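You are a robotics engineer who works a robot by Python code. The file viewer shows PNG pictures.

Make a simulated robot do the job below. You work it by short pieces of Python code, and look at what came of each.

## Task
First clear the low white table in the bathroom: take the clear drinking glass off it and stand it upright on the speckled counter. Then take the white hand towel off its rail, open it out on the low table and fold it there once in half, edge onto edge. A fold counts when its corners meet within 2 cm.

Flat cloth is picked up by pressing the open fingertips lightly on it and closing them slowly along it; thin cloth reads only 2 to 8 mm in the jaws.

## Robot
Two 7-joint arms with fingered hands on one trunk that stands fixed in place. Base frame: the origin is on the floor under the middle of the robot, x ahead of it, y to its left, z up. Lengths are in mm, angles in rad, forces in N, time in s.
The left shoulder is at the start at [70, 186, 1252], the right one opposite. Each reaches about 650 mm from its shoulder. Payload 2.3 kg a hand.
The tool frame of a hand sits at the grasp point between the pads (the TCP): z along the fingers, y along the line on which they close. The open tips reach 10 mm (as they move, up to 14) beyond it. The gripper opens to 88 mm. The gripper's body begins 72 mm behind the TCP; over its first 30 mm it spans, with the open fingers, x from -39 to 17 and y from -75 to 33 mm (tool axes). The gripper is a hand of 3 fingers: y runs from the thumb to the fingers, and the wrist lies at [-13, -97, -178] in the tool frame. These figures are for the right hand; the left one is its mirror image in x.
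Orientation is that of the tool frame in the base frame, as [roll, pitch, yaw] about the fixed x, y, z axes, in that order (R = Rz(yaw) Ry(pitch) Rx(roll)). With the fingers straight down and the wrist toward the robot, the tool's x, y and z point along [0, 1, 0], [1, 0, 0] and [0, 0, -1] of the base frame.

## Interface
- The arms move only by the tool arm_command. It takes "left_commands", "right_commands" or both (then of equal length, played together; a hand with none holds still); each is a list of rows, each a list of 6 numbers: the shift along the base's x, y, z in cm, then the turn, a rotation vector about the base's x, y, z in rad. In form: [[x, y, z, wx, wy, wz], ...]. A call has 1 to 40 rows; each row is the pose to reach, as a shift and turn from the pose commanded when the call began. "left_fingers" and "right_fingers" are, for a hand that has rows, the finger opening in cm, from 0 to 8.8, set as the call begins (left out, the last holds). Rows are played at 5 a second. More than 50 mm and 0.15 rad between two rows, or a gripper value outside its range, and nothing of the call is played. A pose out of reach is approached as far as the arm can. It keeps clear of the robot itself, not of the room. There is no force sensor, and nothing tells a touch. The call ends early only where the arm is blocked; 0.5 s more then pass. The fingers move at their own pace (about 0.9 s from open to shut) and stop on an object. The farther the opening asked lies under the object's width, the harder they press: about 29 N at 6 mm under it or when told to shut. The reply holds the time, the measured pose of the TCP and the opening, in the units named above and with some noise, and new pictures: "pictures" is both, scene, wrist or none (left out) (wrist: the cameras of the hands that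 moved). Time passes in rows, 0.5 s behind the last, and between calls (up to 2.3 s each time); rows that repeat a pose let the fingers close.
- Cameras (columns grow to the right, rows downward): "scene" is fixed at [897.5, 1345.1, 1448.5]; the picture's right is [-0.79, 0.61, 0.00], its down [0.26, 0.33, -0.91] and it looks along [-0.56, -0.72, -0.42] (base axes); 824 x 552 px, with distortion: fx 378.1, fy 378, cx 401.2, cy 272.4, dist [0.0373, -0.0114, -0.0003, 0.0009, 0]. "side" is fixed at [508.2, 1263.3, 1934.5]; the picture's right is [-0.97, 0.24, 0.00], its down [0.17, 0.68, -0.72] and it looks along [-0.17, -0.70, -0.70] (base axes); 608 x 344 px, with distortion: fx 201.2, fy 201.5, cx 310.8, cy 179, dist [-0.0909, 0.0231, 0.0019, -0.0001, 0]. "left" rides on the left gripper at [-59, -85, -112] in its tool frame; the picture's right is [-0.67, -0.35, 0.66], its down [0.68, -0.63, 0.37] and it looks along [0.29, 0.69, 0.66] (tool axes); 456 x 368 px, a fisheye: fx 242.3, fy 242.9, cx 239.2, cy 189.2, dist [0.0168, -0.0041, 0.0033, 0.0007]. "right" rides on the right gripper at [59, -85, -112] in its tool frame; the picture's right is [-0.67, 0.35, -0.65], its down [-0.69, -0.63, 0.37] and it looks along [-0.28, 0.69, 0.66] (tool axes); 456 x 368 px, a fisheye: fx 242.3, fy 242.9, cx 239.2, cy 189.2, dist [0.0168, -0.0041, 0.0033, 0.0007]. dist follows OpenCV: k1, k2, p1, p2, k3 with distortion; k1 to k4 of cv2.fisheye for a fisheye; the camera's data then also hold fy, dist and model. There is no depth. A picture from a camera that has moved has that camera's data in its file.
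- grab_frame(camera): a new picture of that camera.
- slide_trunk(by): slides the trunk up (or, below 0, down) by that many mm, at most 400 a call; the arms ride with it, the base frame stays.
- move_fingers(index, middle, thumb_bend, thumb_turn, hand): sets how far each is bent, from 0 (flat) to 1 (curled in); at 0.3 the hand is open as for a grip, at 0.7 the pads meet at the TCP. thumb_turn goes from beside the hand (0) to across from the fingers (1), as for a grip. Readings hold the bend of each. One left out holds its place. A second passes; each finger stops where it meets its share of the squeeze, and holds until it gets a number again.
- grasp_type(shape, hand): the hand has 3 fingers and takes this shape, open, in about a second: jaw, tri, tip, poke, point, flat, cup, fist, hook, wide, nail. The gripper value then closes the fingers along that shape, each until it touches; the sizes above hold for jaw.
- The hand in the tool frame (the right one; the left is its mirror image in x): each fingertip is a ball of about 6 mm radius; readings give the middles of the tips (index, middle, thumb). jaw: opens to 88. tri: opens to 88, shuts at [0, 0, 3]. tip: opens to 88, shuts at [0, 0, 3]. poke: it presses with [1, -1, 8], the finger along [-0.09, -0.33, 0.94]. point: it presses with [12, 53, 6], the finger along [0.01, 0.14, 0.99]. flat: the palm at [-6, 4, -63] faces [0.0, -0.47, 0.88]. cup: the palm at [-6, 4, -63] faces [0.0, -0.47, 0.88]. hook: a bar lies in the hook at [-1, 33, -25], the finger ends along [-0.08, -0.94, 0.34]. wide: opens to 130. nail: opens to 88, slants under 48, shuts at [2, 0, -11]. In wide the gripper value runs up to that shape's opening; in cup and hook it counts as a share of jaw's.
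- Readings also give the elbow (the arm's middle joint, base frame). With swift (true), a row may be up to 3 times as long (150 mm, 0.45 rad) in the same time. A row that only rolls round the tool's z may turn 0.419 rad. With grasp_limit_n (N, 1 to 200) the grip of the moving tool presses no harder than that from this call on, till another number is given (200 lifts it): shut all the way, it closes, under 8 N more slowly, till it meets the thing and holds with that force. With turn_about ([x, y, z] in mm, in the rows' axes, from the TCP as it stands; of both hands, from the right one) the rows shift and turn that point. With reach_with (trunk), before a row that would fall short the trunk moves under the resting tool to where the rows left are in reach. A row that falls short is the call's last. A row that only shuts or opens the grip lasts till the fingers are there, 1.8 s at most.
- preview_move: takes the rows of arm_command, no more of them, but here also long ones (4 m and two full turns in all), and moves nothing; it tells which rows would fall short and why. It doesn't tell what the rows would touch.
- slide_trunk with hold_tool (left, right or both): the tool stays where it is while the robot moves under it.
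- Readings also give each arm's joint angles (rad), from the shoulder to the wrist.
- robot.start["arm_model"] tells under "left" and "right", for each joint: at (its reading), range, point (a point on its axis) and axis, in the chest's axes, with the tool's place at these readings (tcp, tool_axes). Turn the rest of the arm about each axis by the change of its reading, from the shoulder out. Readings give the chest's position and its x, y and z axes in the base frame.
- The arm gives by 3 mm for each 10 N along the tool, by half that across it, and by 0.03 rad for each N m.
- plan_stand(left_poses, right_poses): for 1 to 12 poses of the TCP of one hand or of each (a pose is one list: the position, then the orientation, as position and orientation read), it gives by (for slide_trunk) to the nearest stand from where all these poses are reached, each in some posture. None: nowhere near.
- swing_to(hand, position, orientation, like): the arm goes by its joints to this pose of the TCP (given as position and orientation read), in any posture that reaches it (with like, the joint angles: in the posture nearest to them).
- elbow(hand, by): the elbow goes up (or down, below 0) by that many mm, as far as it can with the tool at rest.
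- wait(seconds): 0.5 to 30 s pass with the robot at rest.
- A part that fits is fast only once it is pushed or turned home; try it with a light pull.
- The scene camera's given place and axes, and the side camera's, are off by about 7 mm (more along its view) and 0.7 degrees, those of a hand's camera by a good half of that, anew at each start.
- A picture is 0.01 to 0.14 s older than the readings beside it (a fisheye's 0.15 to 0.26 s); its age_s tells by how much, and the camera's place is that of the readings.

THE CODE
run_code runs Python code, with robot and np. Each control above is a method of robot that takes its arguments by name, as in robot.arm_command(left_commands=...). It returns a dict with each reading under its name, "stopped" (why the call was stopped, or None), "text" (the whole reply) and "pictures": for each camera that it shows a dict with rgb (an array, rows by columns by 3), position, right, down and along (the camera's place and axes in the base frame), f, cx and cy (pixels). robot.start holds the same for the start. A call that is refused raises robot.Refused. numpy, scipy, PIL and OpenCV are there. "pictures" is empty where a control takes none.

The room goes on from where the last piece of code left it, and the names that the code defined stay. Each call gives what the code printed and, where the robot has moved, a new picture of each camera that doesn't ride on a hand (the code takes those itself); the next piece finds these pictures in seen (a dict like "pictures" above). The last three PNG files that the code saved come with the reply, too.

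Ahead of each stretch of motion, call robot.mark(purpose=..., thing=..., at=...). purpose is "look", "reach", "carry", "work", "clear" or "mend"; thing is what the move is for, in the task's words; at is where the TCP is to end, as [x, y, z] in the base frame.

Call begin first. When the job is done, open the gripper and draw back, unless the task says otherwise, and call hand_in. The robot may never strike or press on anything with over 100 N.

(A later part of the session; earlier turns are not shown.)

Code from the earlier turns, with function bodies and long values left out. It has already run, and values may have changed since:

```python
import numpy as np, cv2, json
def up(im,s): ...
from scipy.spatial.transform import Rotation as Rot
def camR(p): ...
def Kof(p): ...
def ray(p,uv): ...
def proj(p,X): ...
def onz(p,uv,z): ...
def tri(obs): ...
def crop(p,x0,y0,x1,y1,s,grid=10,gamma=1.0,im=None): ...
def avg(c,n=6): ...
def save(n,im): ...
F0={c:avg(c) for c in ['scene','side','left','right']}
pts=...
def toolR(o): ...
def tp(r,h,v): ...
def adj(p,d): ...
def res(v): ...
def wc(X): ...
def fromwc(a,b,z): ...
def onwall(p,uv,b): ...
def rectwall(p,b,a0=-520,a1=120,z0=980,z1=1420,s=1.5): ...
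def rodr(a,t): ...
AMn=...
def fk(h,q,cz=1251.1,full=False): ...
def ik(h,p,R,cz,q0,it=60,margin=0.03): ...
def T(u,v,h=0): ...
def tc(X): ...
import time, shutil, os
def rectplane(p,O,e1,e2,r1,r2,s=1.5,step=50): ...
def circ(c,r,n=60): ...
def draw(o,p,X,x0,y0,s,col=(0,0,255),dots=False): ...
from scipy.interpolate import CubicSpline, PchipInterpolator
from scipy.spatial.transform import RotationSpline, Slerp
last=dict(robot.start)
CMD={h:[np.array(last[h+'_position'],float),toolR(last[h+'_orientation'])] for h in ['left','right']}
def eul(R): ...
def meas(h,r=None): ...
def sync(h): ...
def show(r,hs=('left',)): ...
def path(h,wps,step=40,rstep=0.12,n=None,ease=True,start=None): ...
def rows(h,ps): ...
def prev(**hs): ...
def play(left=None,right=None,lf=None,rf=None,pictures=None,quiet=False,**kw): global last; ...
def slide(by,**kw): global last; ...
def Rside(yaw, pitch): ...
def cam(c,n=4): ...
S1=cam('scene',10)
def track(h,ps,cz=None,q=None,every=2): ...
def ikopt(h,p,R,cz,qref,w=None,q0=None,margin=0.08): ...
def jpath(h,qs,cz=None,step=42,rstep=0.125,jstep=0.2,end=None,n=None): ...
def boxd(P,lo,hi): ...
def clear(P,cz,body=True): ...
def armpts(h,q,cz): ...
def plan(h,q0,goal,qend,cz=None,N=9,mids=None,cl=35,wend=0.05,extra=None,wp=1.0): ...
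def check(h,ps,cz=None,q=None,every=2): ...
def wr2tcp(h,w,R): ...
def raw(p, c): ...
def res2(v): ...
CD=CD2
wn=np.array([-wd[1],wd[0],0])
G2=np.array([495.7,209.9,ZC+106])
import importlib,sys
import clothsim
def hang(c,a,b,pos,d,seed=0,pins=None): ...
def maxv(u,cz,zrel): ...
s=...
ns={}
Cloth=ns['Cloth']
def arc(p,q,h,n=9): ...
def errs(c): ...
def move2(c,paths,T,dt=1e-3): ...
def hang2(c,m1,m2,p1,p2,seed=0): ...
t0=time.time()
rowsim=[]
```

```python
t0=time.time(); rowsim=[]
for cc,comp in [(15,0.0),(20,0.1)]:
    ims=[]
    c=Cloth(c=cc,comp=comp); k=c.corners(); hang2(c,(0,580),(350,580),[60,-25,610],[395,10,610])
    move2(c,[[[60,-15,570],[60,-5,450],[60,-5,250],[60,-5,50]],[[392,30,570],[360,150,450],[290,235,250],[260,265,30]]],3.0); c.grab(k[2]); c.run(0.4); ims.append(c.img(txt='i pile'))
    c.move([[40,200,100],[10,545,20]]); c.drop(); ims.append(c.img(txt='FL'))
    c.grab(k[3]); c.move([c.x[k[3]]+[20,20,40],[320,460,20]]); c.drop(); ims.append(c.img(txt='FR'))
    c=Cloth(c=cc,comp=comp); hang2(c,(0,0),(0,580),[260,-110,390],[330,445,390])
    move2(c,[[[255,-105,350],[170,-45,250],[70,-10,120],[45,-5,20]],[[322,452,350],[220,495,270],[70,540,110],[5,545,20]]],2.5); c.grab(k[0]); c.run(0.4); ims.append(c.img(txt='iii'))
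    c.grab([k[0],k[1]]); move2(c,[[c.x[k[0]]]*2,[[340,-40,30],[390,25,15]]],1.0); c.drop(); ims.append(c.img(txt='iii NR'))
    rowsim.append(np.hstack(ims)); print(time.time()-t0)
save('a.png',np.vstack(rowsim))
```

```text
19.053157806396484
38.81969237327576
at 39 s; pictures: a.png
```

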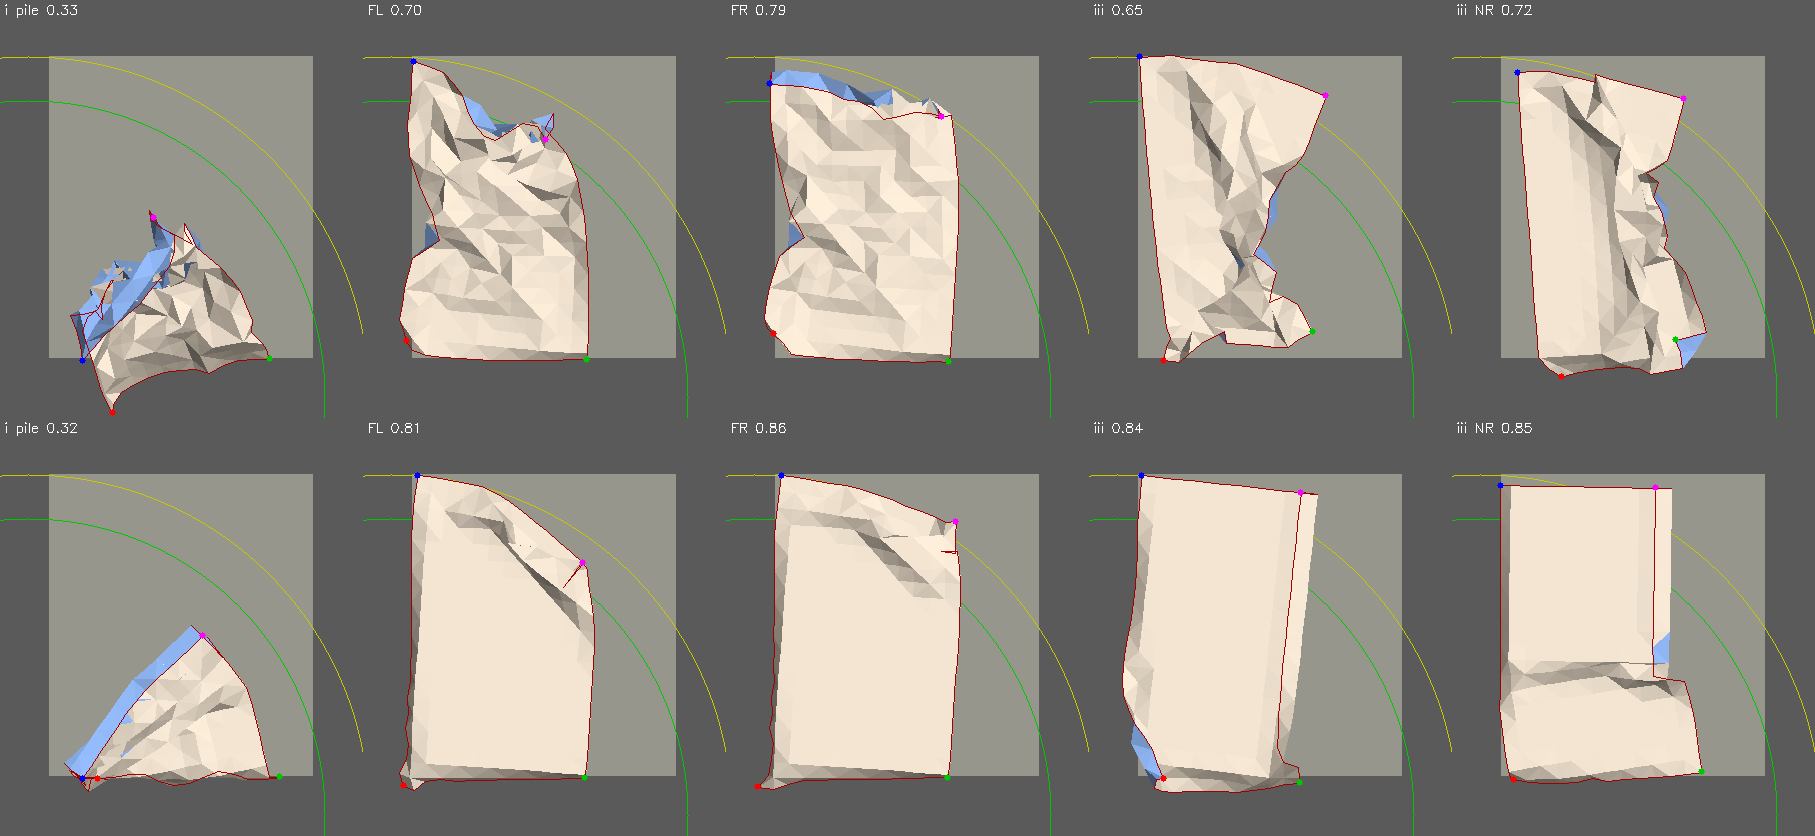

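```python
S3=cam('scene',8); D3=cam('side',8)
for uv in [(275,120),(283,120),(285,190),(292,190),(296,262)]: print(uv,wc(onwall(S3,uv,0)))
for uv in [(300,50),(305,50),(302,130),(305,140)]: print('side',uv,wc(onwall(D3,uv,0)))
X,e=tri([(S3,(595,279.5)),(D3,(462.5,201.5))]); print('tub corner',X,wc(X),e)
print('tub floor',wc(onz(D3,(437,230.5),0)),wc(onz(D3,(305.5,176.5),0)),wc(onz(S3,(578,359),0)))
for k in ['twl_bl','twl_br','railend','mount']:
    X,e=tri([(adj(F0[c],CD[c]),uv) for c,uv in pts[k].items()]); print(k,X,wc(X),e)
print('robot',wc([0,0,0]),wc([70,-186,0]),wc([70,186,0]))
save('a.png',np.hstack([crop(S3,255,0,400,330,3,gamma=0.9),crop(D3,280,0,390,198,5)]))
```

```text
(275, 120) [-692.1   -0.  1347.3]
(283, 120) [-794.6    0.  1342.1]
(285, 190) [-696.3   -0.   992.8]
(292, 190) [-793.4   -0.   971.3]
(296, 262) [-714.7   -0.   554.6]
side (300, 50) [-687.9   -0.  1539.8]
side (305, 50) [-769.8   -0.  1525.7]
side (302, 130) [-679.2    0.   744.6]
side (305, 140) [-737.    -0.   578.3]
tub corner [-1150.1   515.    513.8] [-728.8 1734.6  513.8] [array([0.4, 0.1]), array([-0.2, -0.2])]
tub floor [-720.6 1723.5    0. ] [-712.4   10.     0. ] [-680.7 1720.3    0. ]
twl_bl [ 465.7 -215.8 1049.3] [-117.2   70.  1049.3] [array([ 0.5, -0.2]), array([-0.2,  0.2]), array([ 0.5, -0.2]), array([0.3, 0.1])]
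twl_br [ 219.  -451.8 1053.3] [-458.5   80.5 1053.3] [array([-0.5, -0.3]), array([0.2, 0.2])]
railend [ 562.2 -126.1 1343.4] [  14.3   64.1 1343.4] [array([-0.8, -0.2]), array([ 0.3, -0.1]), array([0. , 0.8])]
mount [ 596.9 -192.  1343.4] [  -8.3   -6.8 1343.4] [array([-0.1, -0. ]), array([0., 0.])]
robot [-289.8  553.4    0. ] [-373.4  373.1    0. ] [-108.1  633.9    0. ]
at 50 s; pictures: a.png
```

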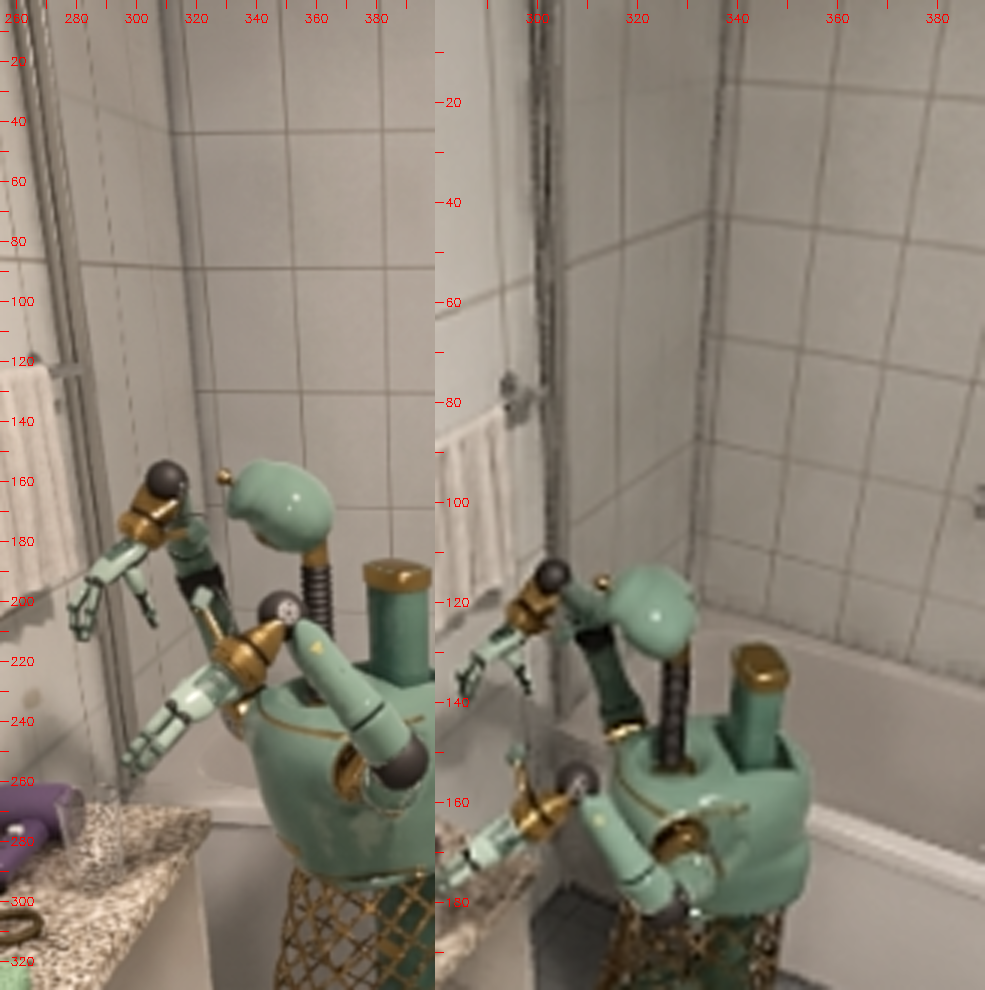

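```python
UP=np.array([0,0,1.])
def Rzy(z,y):
    z=np.array(z,float); z/=np.linalg.norm(z); y=np.array(y,float); y=y-z*(y@z); y/=np.linalg.norm(y); return np.c_[np.cross(y,z),y,z]
def Rpron(yaw,pitch,roll=0):  # tool z heading yaw, pitched down by pitch; fingers on top; roll about tool z
    y,p=np.radians([yaw,pitch]); h=np.array([np.cos(y),np.sin(y),0])
    return Rzy(h*np.cos(p)-UP*np.sin(p),h*np.sin(p)+UP*np.cos(p))@Rot.from_rotvec([0,0,np.radians(roll)]).as_matrix()
TOWEL=True
def clear(P,cz,body=True):
    w=wc(P); t=tc(P)
    ds=[boxd(t,[0,0,-448],[479,548,0]),boxd(w,[0,0,0],[1400,420,850]),boxd(w,[70,0,0],[470,285,950]),boxd(w,[470,0,0],[560,260,1075]),w[:,1]+5,boxd(w,[-620,0,1330],[20,80,1358]),w[:,0]+685,
        boxd(w,[20,-10,1040],[500,45,1130]),np.maximum(np.linalg.norm(P[:,:2]-G2[:2],axis=1)-34,P[:,2]-955),P[:,2]]
    if TOWEL: ds.append(boxd(w,[-465,40,1048],[-115,88,1360]))
    if body: ds.append(np.maximum(np.hypot(P[:,0],P[:,1])-140,P[:,2]-cz-70)); ds.append(np.maximum(np.hypot(P[:,0]-30,P[:,1])-85,P[:,2]-cz-450))
    return np.min(ds,0)
def iks(h,p,R,cz,n=14,seed=0,qref=None):
    rng=np.random.default_rng(seed); m=AMn[h]; out=[]
    qref=np.array([0.7,0.5,0,1.3,0,0,0]) if qref is None else np.array(qref)
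    for i in range(n):
        q0=qref+rng.normal(0,1,7)*[.6,.4,.8,.5,1,1,1]*(i>0); q,e,a=ik(h,p,R,cz,q0,margin=0.08)
        if e<1 and a<0.01:
            q,e,a=ikopt(h,p,R,cz,qref,q0=q)
            if not any(np.abs(q-o).max()<0.15 for o in out): out.append(q)
    return sorted(out,key=lambda q:np.linalg.norm(q-qref))
F1p=fromwc(-130,72,1062); F2p=fromwc(-446,80,1064)
for cz in (950,1020,1090):
    for yw,pt in [(-45,-45),(-20,-45),(-45,-35)]:
        for q in iks('right',F2p,Rpron(yw,pt),cz,6)[:1]: print(cz,'R',yw,pt,q.round(2).tolist(),wc(fk('right',q,cz,True)[2][3]))
    for yw,pt in [(-100,0),(-95,-25),(-108,0)]:
        for q in iks('left',F1p,Rside(yw,pt),cz,6,qref=[1.3,0.2,0.5,1,0.8,-0.5,0])[:1]: print(cz,'L',yw,pt,q.round(2).tolist(),fk('left',q,cz,True)[2][3])
```

```text
950 R -45 -45 [0.83, 0.05, -1.63, 2.08, -1.08, -1.11, -1.89] [-279.6  227.3  798.2]
950 R -20 -45 [0.73, 0.17, -1.67, 1.98, -0.98, -1.09, -1.5] [-312.1  223.7  785.7]
950 R -45 -35 [0.63, 0.04, -1.71, 2.26, -1.21, -0.84, -1.71] [-298.7  252.3  768.6]
950 L -100 0 [1.99, -0.06, 1.37, 1.09, 0.62, 0.02, -0.15] [ 279.5  149.  1038.4]
950 L -95 -25 [1.27, -0.22, 2.13, 1.19, -0.23, 0.24, -0.13] [283.7 117.1 898.4]
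950 L -108 0 [2.06, -0.16, 1.11, 0.87, 0.86, -0.35, -0.16] [ 271.8  129.4 1045.6]
1020 R -45 -45 [0.9, 0.01, -1.35, 1.91, -1.01, -1.47, -1.94] [-267.1  229.9  874.1]
1020 R -20 -45 [0.78, 0.1, -1.42, 1.81, -0.94, -1.44, -1.55] [-295.5  229.   858. ]
1020 R -45 -35 [0.79, -0.07, -1.39, 2.1, -1.1, -1.27, -1.83] [-264.5  253.7  855.7]
1020 L -100 0 [1.66, -0.02, 1.57, 1.21, 0.31, 0.13, -0.22] [ 297.8  159.2 1041.4]
1020 L -95 -25 [0.96, -0.28, 2.28, 1.17, -0.11, 0.08, -0.6] [255.4 104.9 910. ]
1020 L -108 0 [1.77, -0.07, 1.35, 1.01, 0.73, -0.21, -0.43] [ 293.3  146.9 1061.3]
1090 R -45 -45 [0.88, 0.06, -1.12, 1.65, -0.96, -1.77, -1.99] [-278.7  227.5  938.6]
1090 R -20 -45 [0.77, 0.13, -1.21, 1.55, -0.91, -1.75, -1.61] [-303.5  229.5  923.9]
1090 R -45 -35 [0.82, -0.05, -1.15, 1.85, -1.02, -1.59, -1.92] [-266.3  250.2  927.2]
1090 L -100 0 [1.36, -0.02, 1.69, 1.2, 0.13, 0.11, -0.37] [ 294.4  157.7 1046.2]
1090 L -95 -25 [1.45, -0.21, 1.15, 1.03, 2.05, -0.79, -1.66] [ 287.2  117.7 1055. ]
1090 L -108 0 [1.52, -0.07, 1.45, 1.0, 0.65, -0.21, -0.64] [ 296.7  147.8 1075.7]
at 50 s; pictures: none, as the robot has not moved
```

```python
robot.mark(purpose='reach',thing='white hand towel',at=list(map(float,F1p)))
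slide(150); sync('left'); sync('right')
RR1=Rpron(-35,-42); preR=F2p+wn*60-UP*40
RL1=Rside(-100,-5); preL=fromwc(-55,118,1075)
qr=np.array(last['right_joint angles']); ql=np.array(last['left_joint angles'])
for qe,mid in [([0.2,0.3,-0.7,2.2,0,1.0,0],[1.5,0.3,0.4,1.5,-0.4,-0.6,0.3]),([0.8,0.05,-1.4,2.1,-1.0,-1.3,-1.7],[1.8,0.1,0,1.5,-1,-1.5,-0.5])]:
    Qs=plan('right',qr,(preR,RR1),qe,mids=[mid],wp=1.5)
    print(Qs.round(2).tolist()); ps=jpath('right',Qs,end=(preR,RR1),jstep=0.25,step=45,rstep=0.135); print(len(ps)); check('right',ps,every=3)
    if len(ps)<=40: prev(right=ps)
```

```text
left p [ 441.7  262.  1166.4] err [ 1.6 -0.2 -1.7] rot err 0.010 w 80.9 q [2.33, 0.93, 1.864, 1.403, -1.744, -1.698, 1.487] elbow [175.2, 355.3, 1115.2]
right p [ 323.7  -64.1 1202.9] err [ 1.4  1.1 -1.2] rot err 0.001 w 87.4 q [2.892, 0.11, 1.232, 0.803, -0.918, -1.864, 0.675] elbow [134.8, -190.4, 1223.6]
t 52.5 chest [3.4, 1.3, 1001.7] stopped None
[[2.89, 0.11, 1.23, 0.8, -0.92, -1.86, 0.68], [2.87, 0.16, 1.0, 0.9, -0.72, -1.9, 0.37], [2.87, 0.15, 0.73, 1.04, -0.57, -1.91, 0.04], [2.87, 0.04, 0.43, 1.2, -0.48, -1.91, -0.29], [2.8, -0.12, 0.17, 1.37, -0.46, -1.91, -0.61], [2.62, -0.26, -0.07, 1.54, -0.52, -1.91, -0.88], [2.33, -0.3, -0.28, 1.72, -0.64, -1.91, -1.07], [1.97, -0.24, -0.51, 1.88, -0.77, -1.91, -1.19], [1.58, -0.07, -0.71, 2.01, -0.93, -1.91, -1.26], [1.19, 0.16, -0.89, 2.11, -1.1, -1.9, -1.31]]
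35
1 [ 324.  -72. 1195.] [2.85, 0.11, 1.23, 0.79, -0.91, -1.89, 0.62] e 0 0.00 elb [ 143. -189. 1220.] clear 89 (9)
4 [ 320. -114. 1146.] [2.76, 0.19, 1.14, 0.91, -0.84, -1.98, 0.34] e 0 0.00 elb [ 163. -208. 1211.] clear 99 (8)
7 [ 311. -161. 1102.] [2.78, 0.18, 0.8, 1.08, -0.66, -1.97, -0.0] e 0 0.00 elb [ 166. -211. 1209.] clear 89 (5)
10 [ 294. -203. 1074.] [2.78, 0.07, 0.49, 1.24, -0.59, -1.98, -0.31] e 0 0.00 elb [ 169. -192. 1209.] clear 71 (5)
13 [ 273. -237. 1056.] [2.72, -0.07, 0.23, 1.4, -0.56, -1.97, -0.58] e 0 0.00 elb [ 183. -166. 1201.] clear 54 (5)
16 [ 255. -268. 1045.] [2.59, -0.16, 0.04, 1.54, -0.59, -1.98, -0.79] e 0 0.00 elb [ 208. -149. 1182.] clear 35 (5)
19 [ 240. -294. 1037.] [2.41, -0.21, -0.14, 1.67, -0.65, -1.97, -0.94] e 0 0.00 elb [ 238. -142. 1153.] clear 29 (5)
22 [ 226. -317. 1033.] [2.19, -0.2, -0.3, 1.79, -0.74, -1.98, -1.05] e 0 0.00 elb [ 266. -147. 1116.] clear 47 (1)
25 [ 215. -338. 1030.] [1.96, -0.16, -0.46, 1.89, -0.82, -1.98, -1.13] e 0 0.00 elb [ 288. -160. 1070.] clear 33 (1)
28 [ 204. -360. 1027.] [1.73, -0.06, -0.6, 1.98, -0.92, -1.98, -1.19] e 0 0.00 elb [ 300. -185. 1020.] clear 32 (1)
31 [ 195. -380. 1025.] [1.49, 0.06, -0.73, 2.05, -1.01, -1.98, -1.24] e 0 0.00 elb [ 296. -214.  967.] clear 43 (1)
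34 [ 187. -399. 1024.] [1.27, 0.19, -0.83, 2.11, -1.11, -1.98, -1.27] e 0 0.00 elb [ 278. -246.  922.] clear 48 (2)
35 [ 185. -401. 1024.] [1.25, 0.21, -0.85, 2.11, -1.12, -1.98, -1.27] e 0 0.00 elb [ 274. -250.  917.] clear 47 (2)
min clear 27
right hand would fall short: row 27, 28, 29, 30, 31, 32, 33, 34, 35 (row 27: joint 1, 4 at its end (1 is at the shoulder); short by 2.0 mm and 2.304 rad; another posture of the arm reaches the last pose; with reach_with the robot looks for a place from which the rows are in reach)
right fingertips at the last pose, as now bent (base frame): [[160.0, -381.0, 1062.0], [152.0, -393.0, 1064.0], [210.0, -423.0, 988.0]]
[[2.89, 0.11, 1.23, 0.8, -0.92, -1.86, 0.68], [2.87, 0.16, 0.99, 0.93, -0.71, -1.91, 0.36], [2.87, 0.14, 0.71, 1.09, -0.56, -1.91, 0.04], [2.85, 0.01, 0.41, 1.26, -0.48, -1.91, -0.3], [2.74, -0.16, 0.14, 1.43, -0.48, -1.91, -0.61], [2.52, -0.28, -0.1, 1.61, -0.55, -1.91, -0.86], [2.2, -0.29, -0.35, 1.74, -0.65, -1.91, -1.05], [1.82, -0.25, -0.62, 1.88, -0.76, -1.87, -1.21], [1.4, -0.15, -0.86, 2.0, -0.87, -1.78, -1.35], [0.97, 0.01, -1.04, 2.11, -0.99, -1.66, -1.45]]
35
1 [ 323.  -72. 1194.] [2.85, 0.11, 1.23, 0.79, -0.91, -1.89, 0.62] e 0 0.00 elb [ 143. -189. 1220.] clear 89 (9)
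4 [ 319. -113. 1144.] [2.77, 0.19, 1.14, 0.93, -0.84, -1.98, 0.37] e 0 0.00 elb [ 163. -208. 1211.] clear 99 (8)
7 [ 309. -159. 1098.] [2.77, 0.18, 0.81, 1.11, -0.67, -1.97, 0.04] e 0 0.00 elb [ 167. -211. 1209.] clear 93 (5)
10 [ 292. -199. 1069.] [2.77, 0.07, 0.52, 1.27, -0.6, -1.98, -0.25] e 0 0.00 elb [ 172. -191. 1208.] clear 75 (5)
13 [ 274. -232. 1049.] [2.7, -0.06, 0.27, 1.41, -0.57, -1.97, -0.5] e 0 0.00 elb [ 188. -166. 1198.] clear 57 (5)
16 [ 257. -261. 1037.] [2.56, -0.16, 0.08, 1.55, -0.6, -1.98, -0.7] e 0 0.00 elb [ 213. -148. 1178.] clear 41 (5)
19 [ 240. -292. 1028.] [2.37, -0.19, -0.13, 1.66, -0.65, -1.97, -0.88] e 0 0.00 elb [ 243. -145. 1147.] clear 34 (5)
22 [ 226. -316. 1025.] [2.15, -0.2, -0.31, 1.76, -0.72, -1.98, -1.01] e 0 0.00 elb [ 271. -148. 1107.] clear 48 (1)
25 [ 214. -339. 1022.] [1.92, -0.14, -0.48, 1.86, -0.8, -1.98, -1.1] e 0 0.00 elb [ 292. -163. 1060.] clear 36 (1)
28 [ 203. -360. 1022.] [1.69, -0.05, -0.61, 1.95, -0.9, -1.98, -1.16] e 0 0.00 elb [ 300. -187. 1011.] clear 36 (1)
31 [ 195. -381. 1022.] [1.47, 0.06, -0.73, 2.04, -1.01, -1.98, -1.22] e 0 0.00 elb [ 295. -216.  962.] clear 46 (1)
34 [ 186. -399. 1024.] [1.27, 0.19, -0.83, 2.1, -1.11, -1.98, -1.26] e 0 0.00 elb [ 277. -246.  922.] clear 48 (2)
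35 [ 185. -401. 1024.] [1.25, 0.21, -0.85, 2.11, -1.12, -1.98, -1.27] e 0 0.00 elb [ 274. -250.  917.] clear 47 (2)
min clear 31
right hand would fall short: row 27, 28, 29, 30, 31, 32, 33, 34, 35 (row 27: joint 1, 4 at its end (1 is at the shoulder); short by 2.0 mm and 2.304 rad; another posture of the arm reaches the last pose; with reach_with the robot looks for a place from which the rows are in reach)
right fingertips at the last pose, as now bent (base frame): [[160.0, -381.0, 1062.0], [152.0, -393.0, 1064.0], [210.0, -423.0, 988.0]]
at 57 s; pictures: scene, side
```

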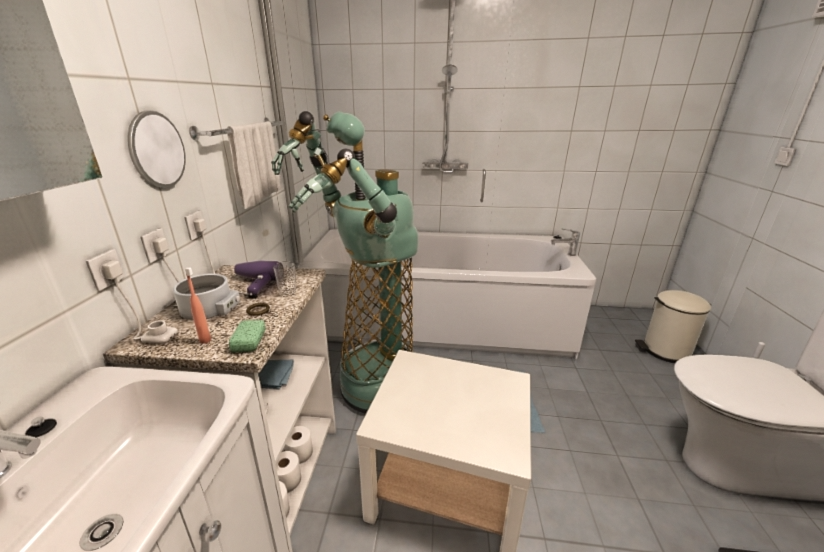

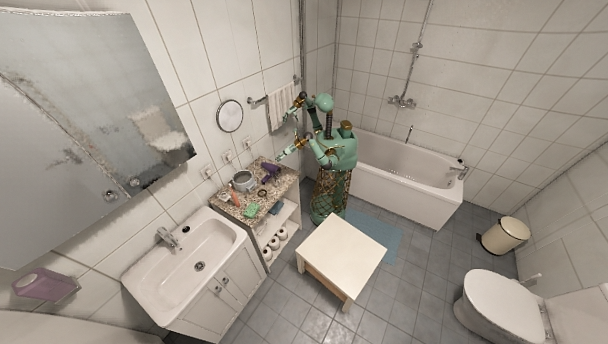

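```python
def RsideR(yaw,pitch):
    R=Rside(yaw,pitch); return Rzy(R[:,2],-R[:,1])
R0r=CMD['right'][1]
for yw,pt in [(15,0),(5,0),(15,-20),(15,20)]:
    RR1=RsideR(yw,pt); preR=fromwc(-515,118,1075); s_=Slerp([0,1],Rot.from_matrix([R0r,RR1]))
    for mid,f in [(fromwc(-330,215,1150),0.5)]:
        ps=path('right',[(mid,s_(f).as_matrix()),(preR,RR1),(fromwc(-446,78,1064),RR1)])
        print(yw,pt,len(ps)); prev(right=ps); check('right',ps,every=4)
```

```text
15 0 20
right hand would fall short: row 8, 9, 10, 11, 12, 13, 14 (row 8: joint 1, 6 at its end (1 is at the shoulder); short by 9.0 mm and 0.035 rad; another posture of the arm reaches the last pose; with reach_with the robot looks for a place from which the rows are in reach)
right fingertips at the last pose, as now bent (base frame): [[241.0, -494.0, 1070.0], [242.0, -495.0, 1056.0], [215.0, -398.0, 1065.0]]
1 [ 316.  -76. 1200.] [2.93, 0.21, 1.23, 0.98, -0.91, -1.8, 0.78] e 0 0.00 elb [ 126. -213. 1223.] clear 85 (6)
5 [ 256. -174. 1177.] [2.94, 0.92, 1.68, 1.78, -1.17, -1.9, 1.41] e 0 0.00 elb [ 100. -354. 1156.] clear 75 (7)
9 [ 211. -272. 1148.] [2.94, 1.49, 1.95, 2.13, -1.25, -1.98, 1.56] e 9 0.05 elb [  70. -412. 1041.] clear 58 (0)
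13 [ 172. -394. 1110.] [2.52, 2.09, 2.39, 2.05, -1.34, -1.82, 1.27] e 0 0.00 elb [  -2. -392.  929.] clear 5 (0)
17 [ 153. -466. 1075.] [2.72, 2.4, 2.2, 2.06, -1.52, -1.63, 1.32] e 0 0.00 elb [  -5. -354.  864.] clear 30 (6)
20 [ 230. -445. 1064.] [2.83, 2.47, 1.84, 2.31, -1.73, -1.42, 1.48] e 0 0.00 elb [  15. -346.  846.] clear -20 (2)
min clear -20
5 0 21
right hand would fall short: row 8, 9, 10, 11, 12, 13, 14, 15, 16, 17, 18 (row 8: joint 1, 6 at its end (1 is at the shoulder); short by 19.0 mm and 0.07 rad; another posture of the arm reaches the last pose; with reach_with the robot looks for a place from which the rows are in reach)
right fingertips at the last pose, as now bent (base frame): [[233.0, -496.0, 1070.0], [234.0, -497.0, 1056.0], [223.0, -397.0, 1065.0]]
1 [ 316.  -76. 1200.] [2.93, 0.2, 1.23, 0.97, -0.92, -1.8, 0.78] e 0 0.00 elb [ 126. -211. 1223.] clear 84 (6)
5 [ 260. -168. 1178.] [2.94, 0.87, 1.67, 1.77, -1.19, -1.91, 1.42] e 0 0.00 elb [ 101. -346. 1164.] clear 69 (7)
9 [ 216. -260. 1152.] [2.94, 1.42, 1.93, 2.18, -1.28, -1.98, 1.62] e 12 0.07 elb [  73. -409. 1057.] clear 62 (0)
13 [ 179. -372. 1118.] [2.5, 2.0, 2.47, 2.2, -1.39, -1.9, 1.42] e 0 0.00 elb [   8. -400.  946.] clear 17 (0)
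17 [ 154. -461. 1082.] [2.73, 2.36, 2.23, 2.18, -1.62, -1.67, 1.37] e 0 0.00 elb [  -2. -360.  870.] clear 46 (2)
21 [ 230. -445. 1064.] [2.86, 2.49, 1.8, 2.48, -1.95, -1.46, 1.65] e 0 0.00 elb [  19. -343.  841.] clear -20 (2)
min clear -20
15 -20 22
right hand would fall short: row 20, 21, 22 (row 20: joint 1, 2 at its end (1 is at the shoulder); short by 35.0 mm and 0.035 rad; another posture of the arm reaches the last pose; with reach_with the robot looks for a place from which the rows are in reach)
right fingertips at the last pose, as now bent (base frame): [[239.0, -494.0, 1070.0], [245.0, -494.0, 1057.0], [215.0, -398.0, 1065.0]]
1 [ 316.  -75. 1201.] [2.93, 0.21, 1.23, 0.97, -0.91, -1.8, 0.77] e 0 0.00 elb [ 126. -213. 1223.] clear 86 (6)
5 [ 263. -162. 1180.] [2.94, 0.93, 1.66, 1.8, -1.16, -1.81, 1.38] e 0 0.00 elb [ 100. -355. 1154.] clear 72 (7)
9 [ 220. -249. 1155.] [2.94, 1.48, 1.95, 2.16, -1.22, -1.89, 1.58] e 0 0.00 elb [  71. -412. 1045.] clear 74 (0)
13 [ 185. -351. 1124.] [2.94, 2.03, 2.13, 2.19, -1.31, -1.83, 1.4] e 0 0.00 elb [  42. -400.  922.] clear 26 (0)
17 [ 157. -448. 1090.] [2.94, 2.42, 2.11, 2.06, -1.43, -1.57, 1.24] e 0 0.00 elb [  27. -352.  848.] clear 30 (6)
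21 [ 216. -449. 1065.] [2.94, 2.54, 1.82, 2.26, -1.68, -1.29, 1.51] e 20 0.10 elb [  30. -334.  831.] clear -11 (2)
22 [ 230. -445. 1064.] [2.94, 2.54, 1.75, 2.29, -1.73, -1.25, 1.56] e 22 0.10 elb [  31. -335.  831.] clear -24 (2)
min clear -24
15 20 18
right hand would fall short: row 6, 7, 8, 9, 10, 11, 12, 13, 14, 15, 16, 17, 18 (row 6: joint 1, 6 at its end (1 is at the shoulder); short by 22.0 mm and 0.087 rad; another posture of the arm reaches the last pose; with reach_with the robot looks for a place from which the rows are in reach)
right fingertips at the last pose, as now bent (base frame): [[243.0, -493.0, 1069.0], [239.0, -495.0, 1055.0], [215.0, -398.0, 1064.0]]
1 [ 314.  -78. 1200.] [2.93, 0.21, 1.23, 0.98, -0.91, -1.81, 0.78] e 0 0.00 elb [ 125. -213. 1223.] clear 85 (6)
5 [ 248. -189. 1172.] [2.94, 0.93, 1.68, 1.78, -1.17, -1.98, 1.42] e 4 0.02 elb [  99. -355. 1155.] clear 81 (7)
9 [ 199. -304. 1138.] [2.94, 1.61, 1.89, 2.14, -1.32, -1.98, 1.45] e 31 0.17 elb [  66. -415. 1016.] clear 30 (0)
13 [ 160. -439. 1093.] [2.33, 2.07, 2.49, 1.91, -1.49, -1.94, 1.17] e 0 0.00 elb [ -13. -393.  947.] clear 32 (0)
17 [ 217. -449. 1065.] [2.51, 2.24, 2.08, 2.17, -1.66, -1.65, 1.44] e 0 0.00 elb [ -12. -378.  906.] clear -14 (2)
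18 [ 230. -445. 1064.] [2.51, 2.23, 2.03, 2.21, -1.69, -1.62, 1.49] e 0 0.00 elb [ -10. -379.  907.] clear -20 (2)
min clear -20
at 61 s; pictures: scene, side
```

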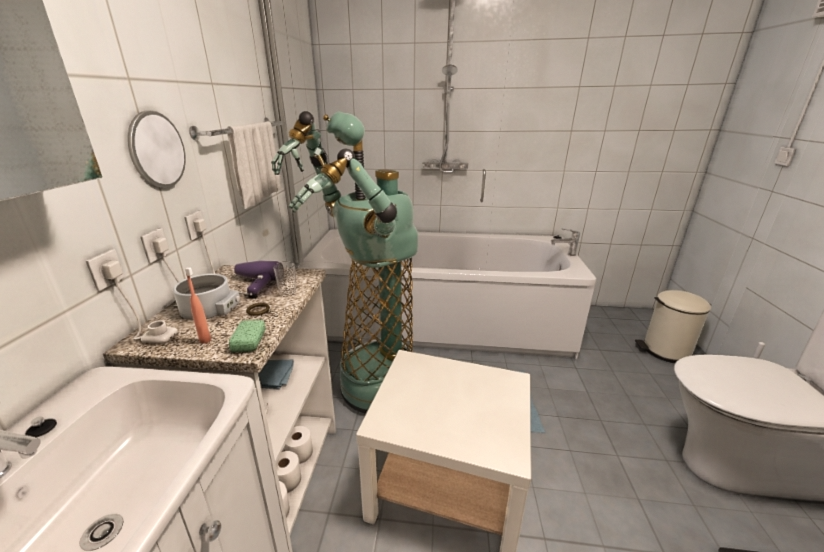

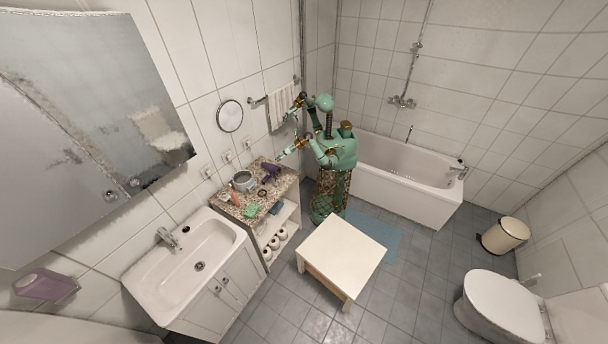

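```python
RR1=RsideR(20,-3); preR=fromwc(-520,122,1078); s_=Slerp([0,1],Rot.from_matrix([R0r,RR1]))
RL1=Rside(-103,0); preL=fromwc(-58,120,1078); sL=Slerp([0,1],Rot.from_matrix([CMD['left'][1],RL1]))
wR=[(fromwc(-230,235,1205),s_(0.42).as_matrix()),(fromwc(-385,185,1165),s_(0.8).as_matrix()),(preR,RR1)]
wL=[(fromwc(150,300,1150),sL(0.35).as_matrix()),(fromwc(30,195,1105),sL(0.78).as_matrix()),(preL,RL1)]
n=max(len(path('right',wR)),len(path('left',wL))); psR=path('right',wR,n=n); psL=path('left',wL,n=n); print(n)
prev(left=psL+[(F1p,RL1)],right=psR+[(F2p,RR1)]); check('right',psR,every=2); check('left',psL,every=2)
def mutual(psL,psR,cz=None):
    cz=cz or last['chest position'][2]; ql=np.array(last['left_joint angles']); qr=np.array(last['right_joint angles']); o=[]
    for (p,R),(p2,R2) in zip(psL,psR):
        ql=ik('left',p,R,cz,ql)[0]; qr=ik('right',p2,R2,cz,qr)[0]; A,ra,_,_=armpts('left',ql,cz); B,rb,_,_=armpts('right',qr,cz)
        o.append(round((np.linalg.norm(A[:,None]-B[None],axis=2)-ra[:,None]-rb[None]).min()))
    return o
print(mutual(psL,psR))
```

```text
19
every row is in reach
left fingertips at the last pose, as now bent (base frame): [[501.0, -236.0, 1068.0], [502.0, -237.0, 1054.0], [405.0, -212.0, 1062.0]]
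right fingertips at the last pose, as now bent (base frame): [[243.0, -491.0, 1070.0], [245.0, -491.0, 1056.0], [209.0, -398.0, 1065.0]]
1 [ 321.  -71. 1203.] [2.91, 0.17, 1.23, 0.9, -0.92, -1.81, 0.75] e 0 0.00 elb [ 130. -203. 1223.] clear 85 (9)
3 [ 307. -101. 1204.] [2.94, 0.47, 1.4, 1.28, -1.07, -1.75, 1.08] e 0 0.00 elb [ 117. -269. 1211.] clear 82 (6)
5 [ 291. -135. 1205.] [2.94, 0.72, 1.55, 1.56, -1.18, -1.77, 1.34] e 0 0.00 elb [ 109. -319. 1185.] clear 80 (7)
7 [ 273. -172. 1205.] [2.94, 0.93, 1.68, 1.77, -1.27, -1.81, 1.55] e 0 0.00 elb [  99. -356. 1153.] clear 86 (7)
9 [ 253. -213. 1202.] [2.94, 1.14, 1.82, 1.93, -1.32, -1.87, 1.7] e 0 0.00 elb [  88. -385. 1116.] clear 75 (0)
11 [ 229. -258. 1190.] [2.94, 1.37, 1.96, 2.08, -1.35, -1.94, 1.8] e 0 0.00 elb [  75. -406. 1069.] clear 59 (0)
13 [ 204. -308. 1172.] [2.85, 1.62, 2.17, 2.17, -1.38, -1.98, 1.81] e 0 0.00 elb [  60. -415. 1013.] clear 42 (0)
15 [ 179. -369. 1144.] [2.91, 1.91, 2.2, 2.16, -1.43, -1.96, 1.66] e 0 0.00 elb [  44. -408.  948.] clear 18 (0)
17 [ 157. -432. 1102.] [2.93, 2.18, 2.2, 2.06, -1.5, -1.88, 1.42] e 0 0.00 elb [  34. -385.  892.] clear 31 (0)
19 [ 146. -467. 1078.] [2.94, 2.28, 2.19, 1.96, -1.54, -1.82, 1.28] e 0 0.00 elb [  30. -371.  872.] clear 12 (6)
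min clear 8
1 [ 448.  251. 1166.] [2.3, 0.91, 1.87, 1.38, -1.73, -1.66, 1.49] e 0 0.00 elb [ 183.  354. 1112.] clear 198 (0)
3 [ 470.  208. 1161.] [2.21, 0.86, 1.9, 1.37, -1.67, -1.51, 1.53] e 0 0.00 elb [ 199.  346. 1106.] clear 191 (0)
5 [ 486.  165. 1155.] [2.11, 0.82, 1.93, 1.38, -1.62, -1.36, 1.56] e 0 0.00 elb [ 213.  339. 1097.] clear 183 (0)
7 [ 489.  121. 1147.] [2.01, 0.8, 1.96, 1.45, -1.58, -1.21, 1.6] e 0 0.00 elb [ 224.  335. 1085.] clear 167 (9)
9 [ 487.   77. 1135.] [1.91, 0.78, 1.98, 1.53, -1.56, -1.05, 1.65] e 0 0.00 elb [ 235.  332. 1070.] clear 146 (9)
11 [ 484.   33. 1122.] [1.8, 0.73, 1.99, 1.59, -1.57, -0.87, 1.67] e 0 0.00 elb [ 248.  323. 1053.] clear 125 (9)
13 [ 481.  -13. 1108.] [1.69, 0.64, 1.99, 1.59, -1.59, -0.7, 1.65] e 0 0.00 elb [ 264.  306. 1035.] clear 105 (9)
15 [ 477.  -62. 1096.] [1.6, 0.51, 1.98, 1.54, -1.61, -0.55, 1.6] e 0 0.00 elb [ 280.  278. 1019.] clear 73 (0)
17 [ 474. -111. 1084.] [1.53, 0.33, 1.99, 1.42, -1.57, -0.44, 1.47] e 0 0.00 elb [ 294.  241. 1002.] clear 45 (0)
19 [ 472. -139. 1078.] [1.47, 0.22, 2.02, 1.32, -1.49, -0.4, 1.31] e 0 0.00 elb [298. 216. 990.] clear 47 (0)
min clear 45
[229, 246, 265, 283, 291, 299, 306, 312, 319, 323, 329, 336, 343, 352, 364, 374, 383, 391, 394]
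at 63 s; pictures: scene, side
```

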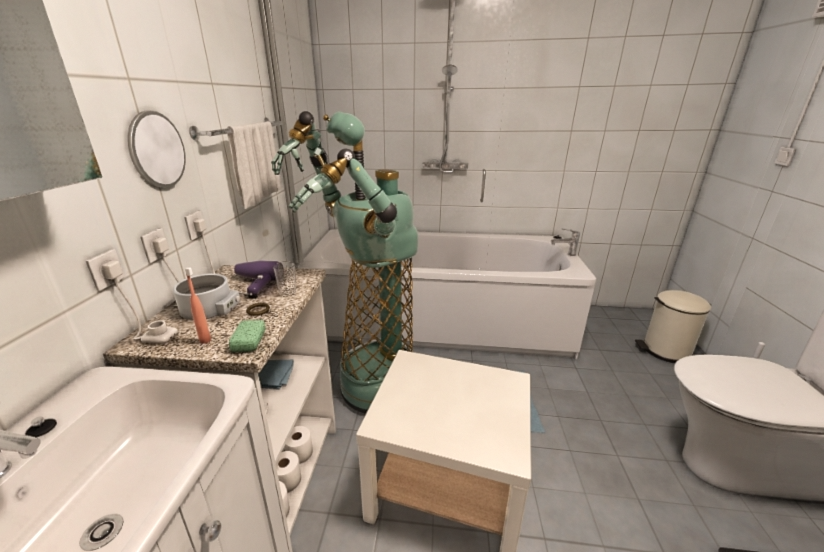

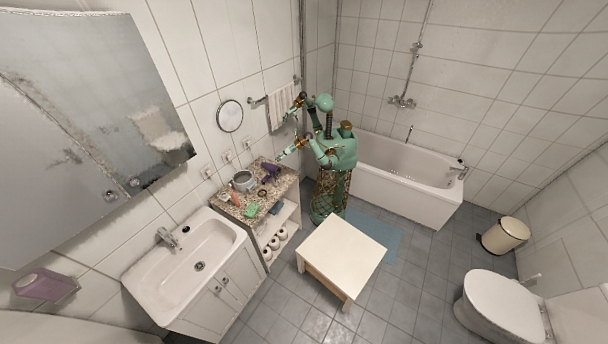

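```python
preR=fromwc(-502,122,1078)
wR=[(fromwc(-230,235,1205),s_(0.42).as_matrix()),(fromwc(-385,188,1163),s_(0.8).as_matrix()),(preR,RR1)]
psR=path('right',wR,n=19); psL=path('left',wL,n=19)
r=prev(left=psL,right=psR)
if 'every row' in r['text']:
    robot.mark(purpose='reach',thing='white hand towel',at=list(map(float,F1p)))
    play(left=psL,right=psR,lf=46,rf=46,grasp_limit_n=200)
    L4=cam('left'); R4=cam('right'); S4=cam('scene'); r4=dict(last)
    save('a.png',crop(L4,0,0,456,368,3)); save('b.png',crop(R4,0,0,456,368,3))
```

```text
every row is in reach
left fingertips at the last pose, as now bent (base frame): [[518.0, -151.0, 1084.0], [518.0, -152.0, 1070.0], [421.0, -127.0, 1078.0]]
right fingertips at the last pose, as now bent (base frame): [[174.0, -501.0, 1084.0], [176.0, -502.0, 1070.0], [140.0, -409.0, 1079.0]]
left p [ 470.9 -139.  1079.8] err [-0.7 -0.5  1.8] rot err 0.005 w 45.1 q [1.491, 0.243, 1.998, 1.354, -1.508, -0.386, 1.346] elbow [298.9, 220.8, 991.5]
right p [ 158.5 -456.6 1079.6] err [-0.4 -2.9  1.6] rot err 0.005 w 45.5 q [2.73, 2.421, 2.18, 2.047, -1.424, -1.583, 1.318] elbow [-8.1, -351.2, 860.3]
t 70.3 chest [3.2, -3.0, 1000.5] stopped None
at 70 s; pictures: scene, side, a.png, b.png
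```

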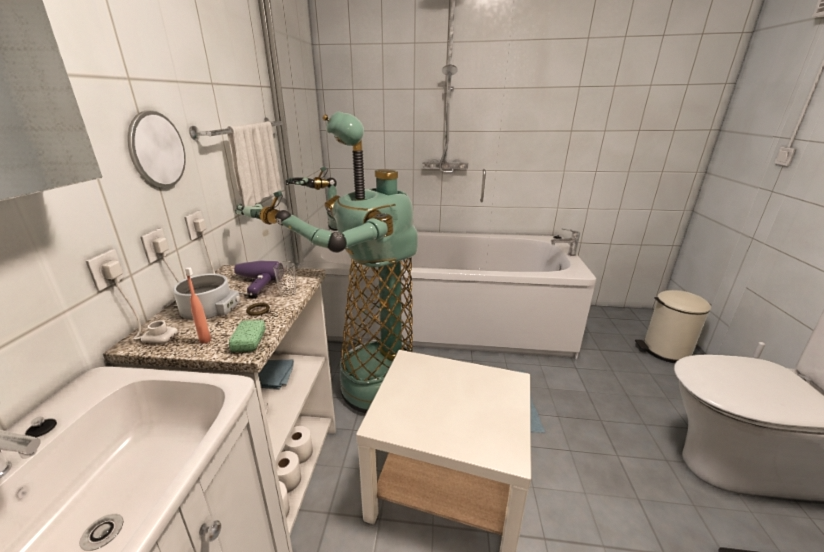

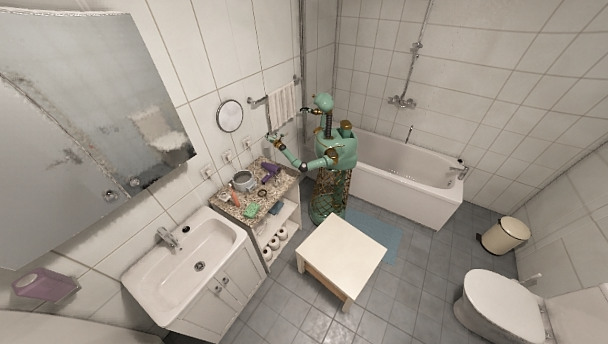

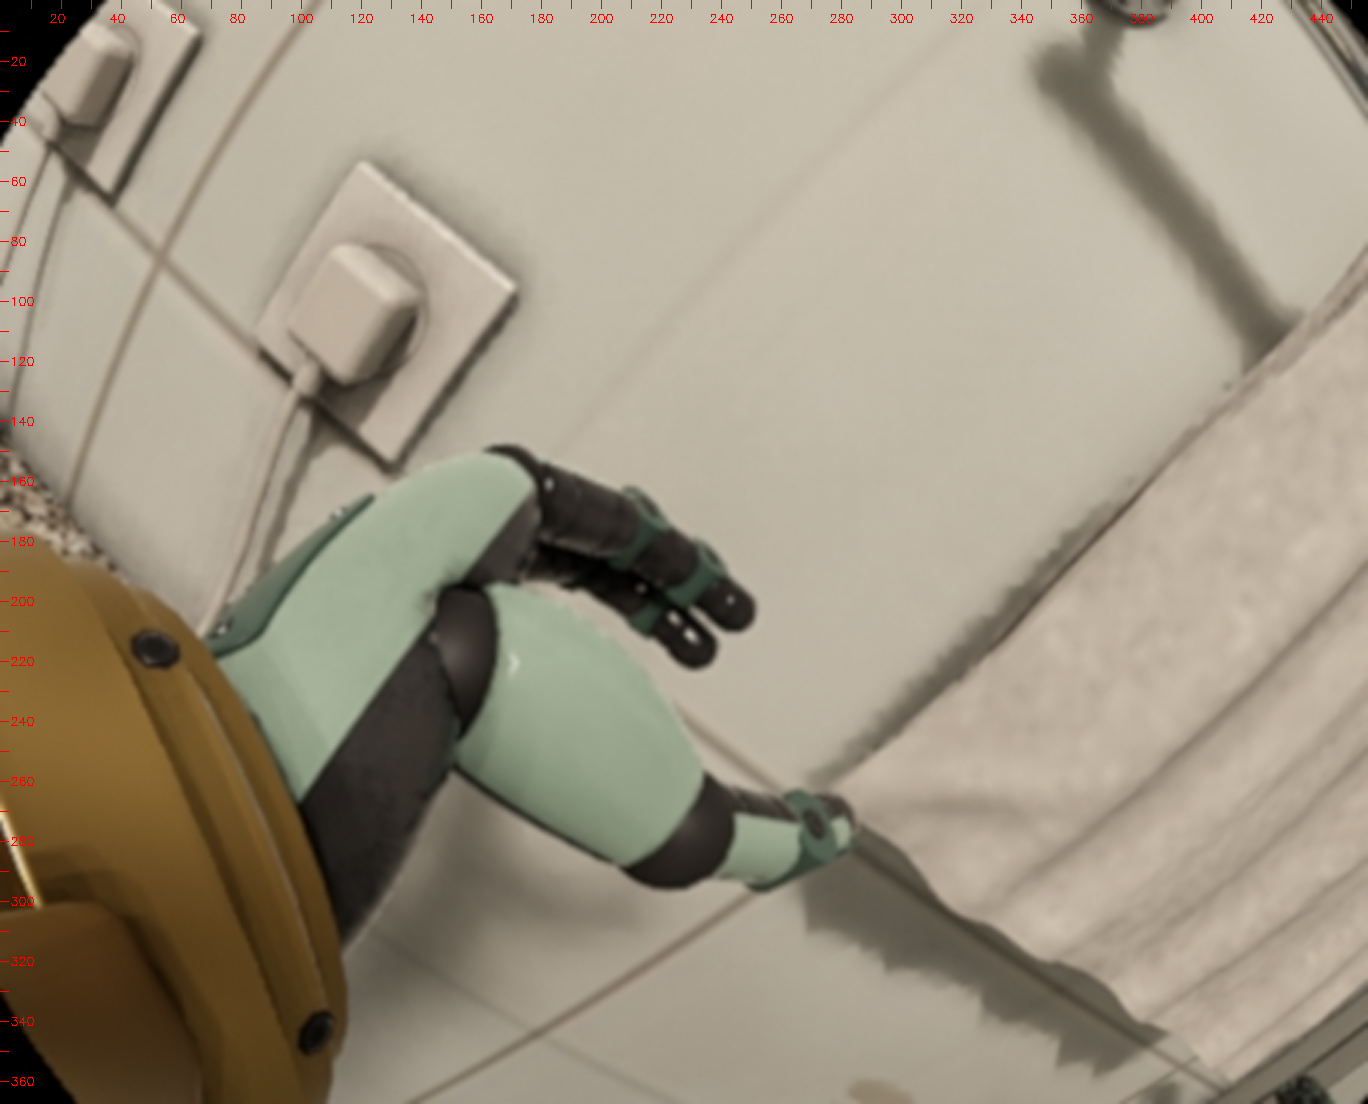

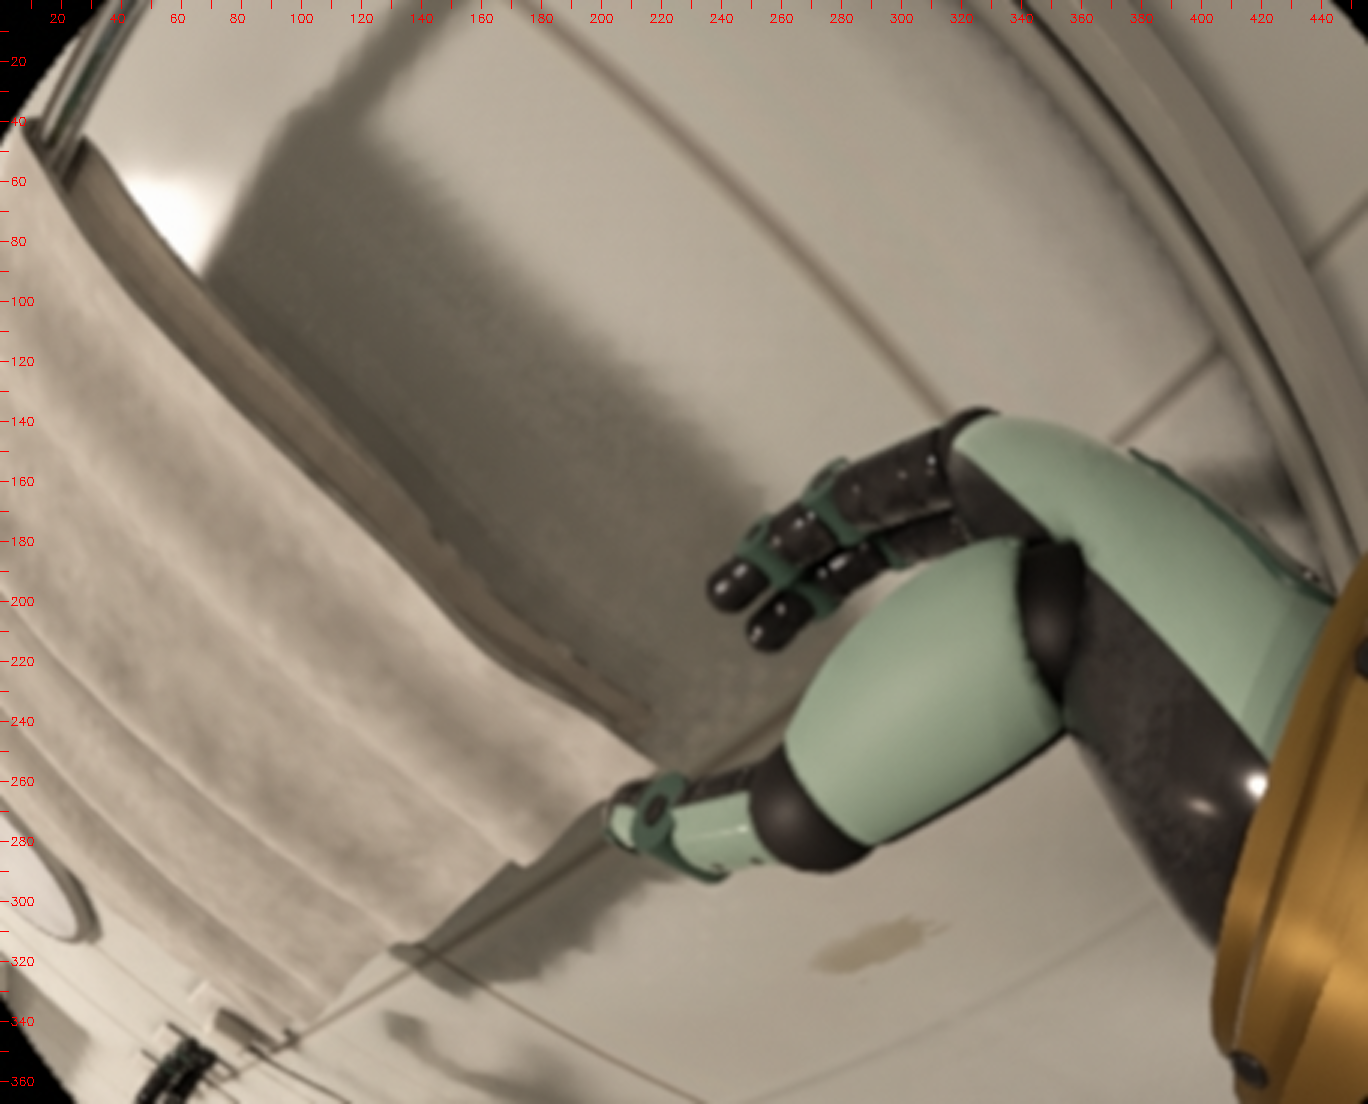

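```python
def enh(im,lo=None,hi=None):
    g=im.astype(float); lo=np.percentile(g,1) if lo is None else lo; hi=np.percentile(g,99.5) if hi is None else hi
    return np.clip((g-lo)/(hi-lo)*255,0,255).astype(np.uint8)
save('a.png',np.hstack([crop(R4,130,170,250,300,7,im=enh(R4['rgb'],60,170)),crop(L4,250,160,370,290,7,im=enh(L4['rgb'],80,215))]))
save('b.png',np.hstack([rectwall(L4,72,-520,-40,1000,1400,2),rectwall(R4,78,-520,-40,1000,1400,2)]))
for nm,o in {'F2':[(R4,(221.5,257.5)),(S1,(281,189)),(L4,(409,359.5))],'B2':[(R4,(216,238))],'F1':[(S1,(244.2,208.3)),(adj(F0['right'],CD['right']),(190,266)),(adj(F0['left'],CD['left']),(448.5,111.5)),(R4,(108,340))]}.items():
    if len(o)>1: X,e=tri(o); print(nm,wc(X),e)
    else: print(nm,[wc(onwall(o[0][0],o[0][1],b)) for b in (45,55,65,75)])
```

```text
F2 [-459.7   81.9 1052.3] [array([-0.2, -0.7]), array([-0.4,  0.4]), array([1.3, 0.7])]
B2 [array([-448.5,   45. , 1054.7]), array([-454.6,   55. , 1058.5]), array([-460.7,   65. , 1062.4]), array([-466.8,   75. , 1066.2])]
F1 [-122.8   60.4 1038. ] [array([-1.2,  2.7]), array([1.9, 1.9]), array([ 1.6, -0.4]), array([-5.9,  1.6])]
at 70 s; pictures: a.png, b.png
```

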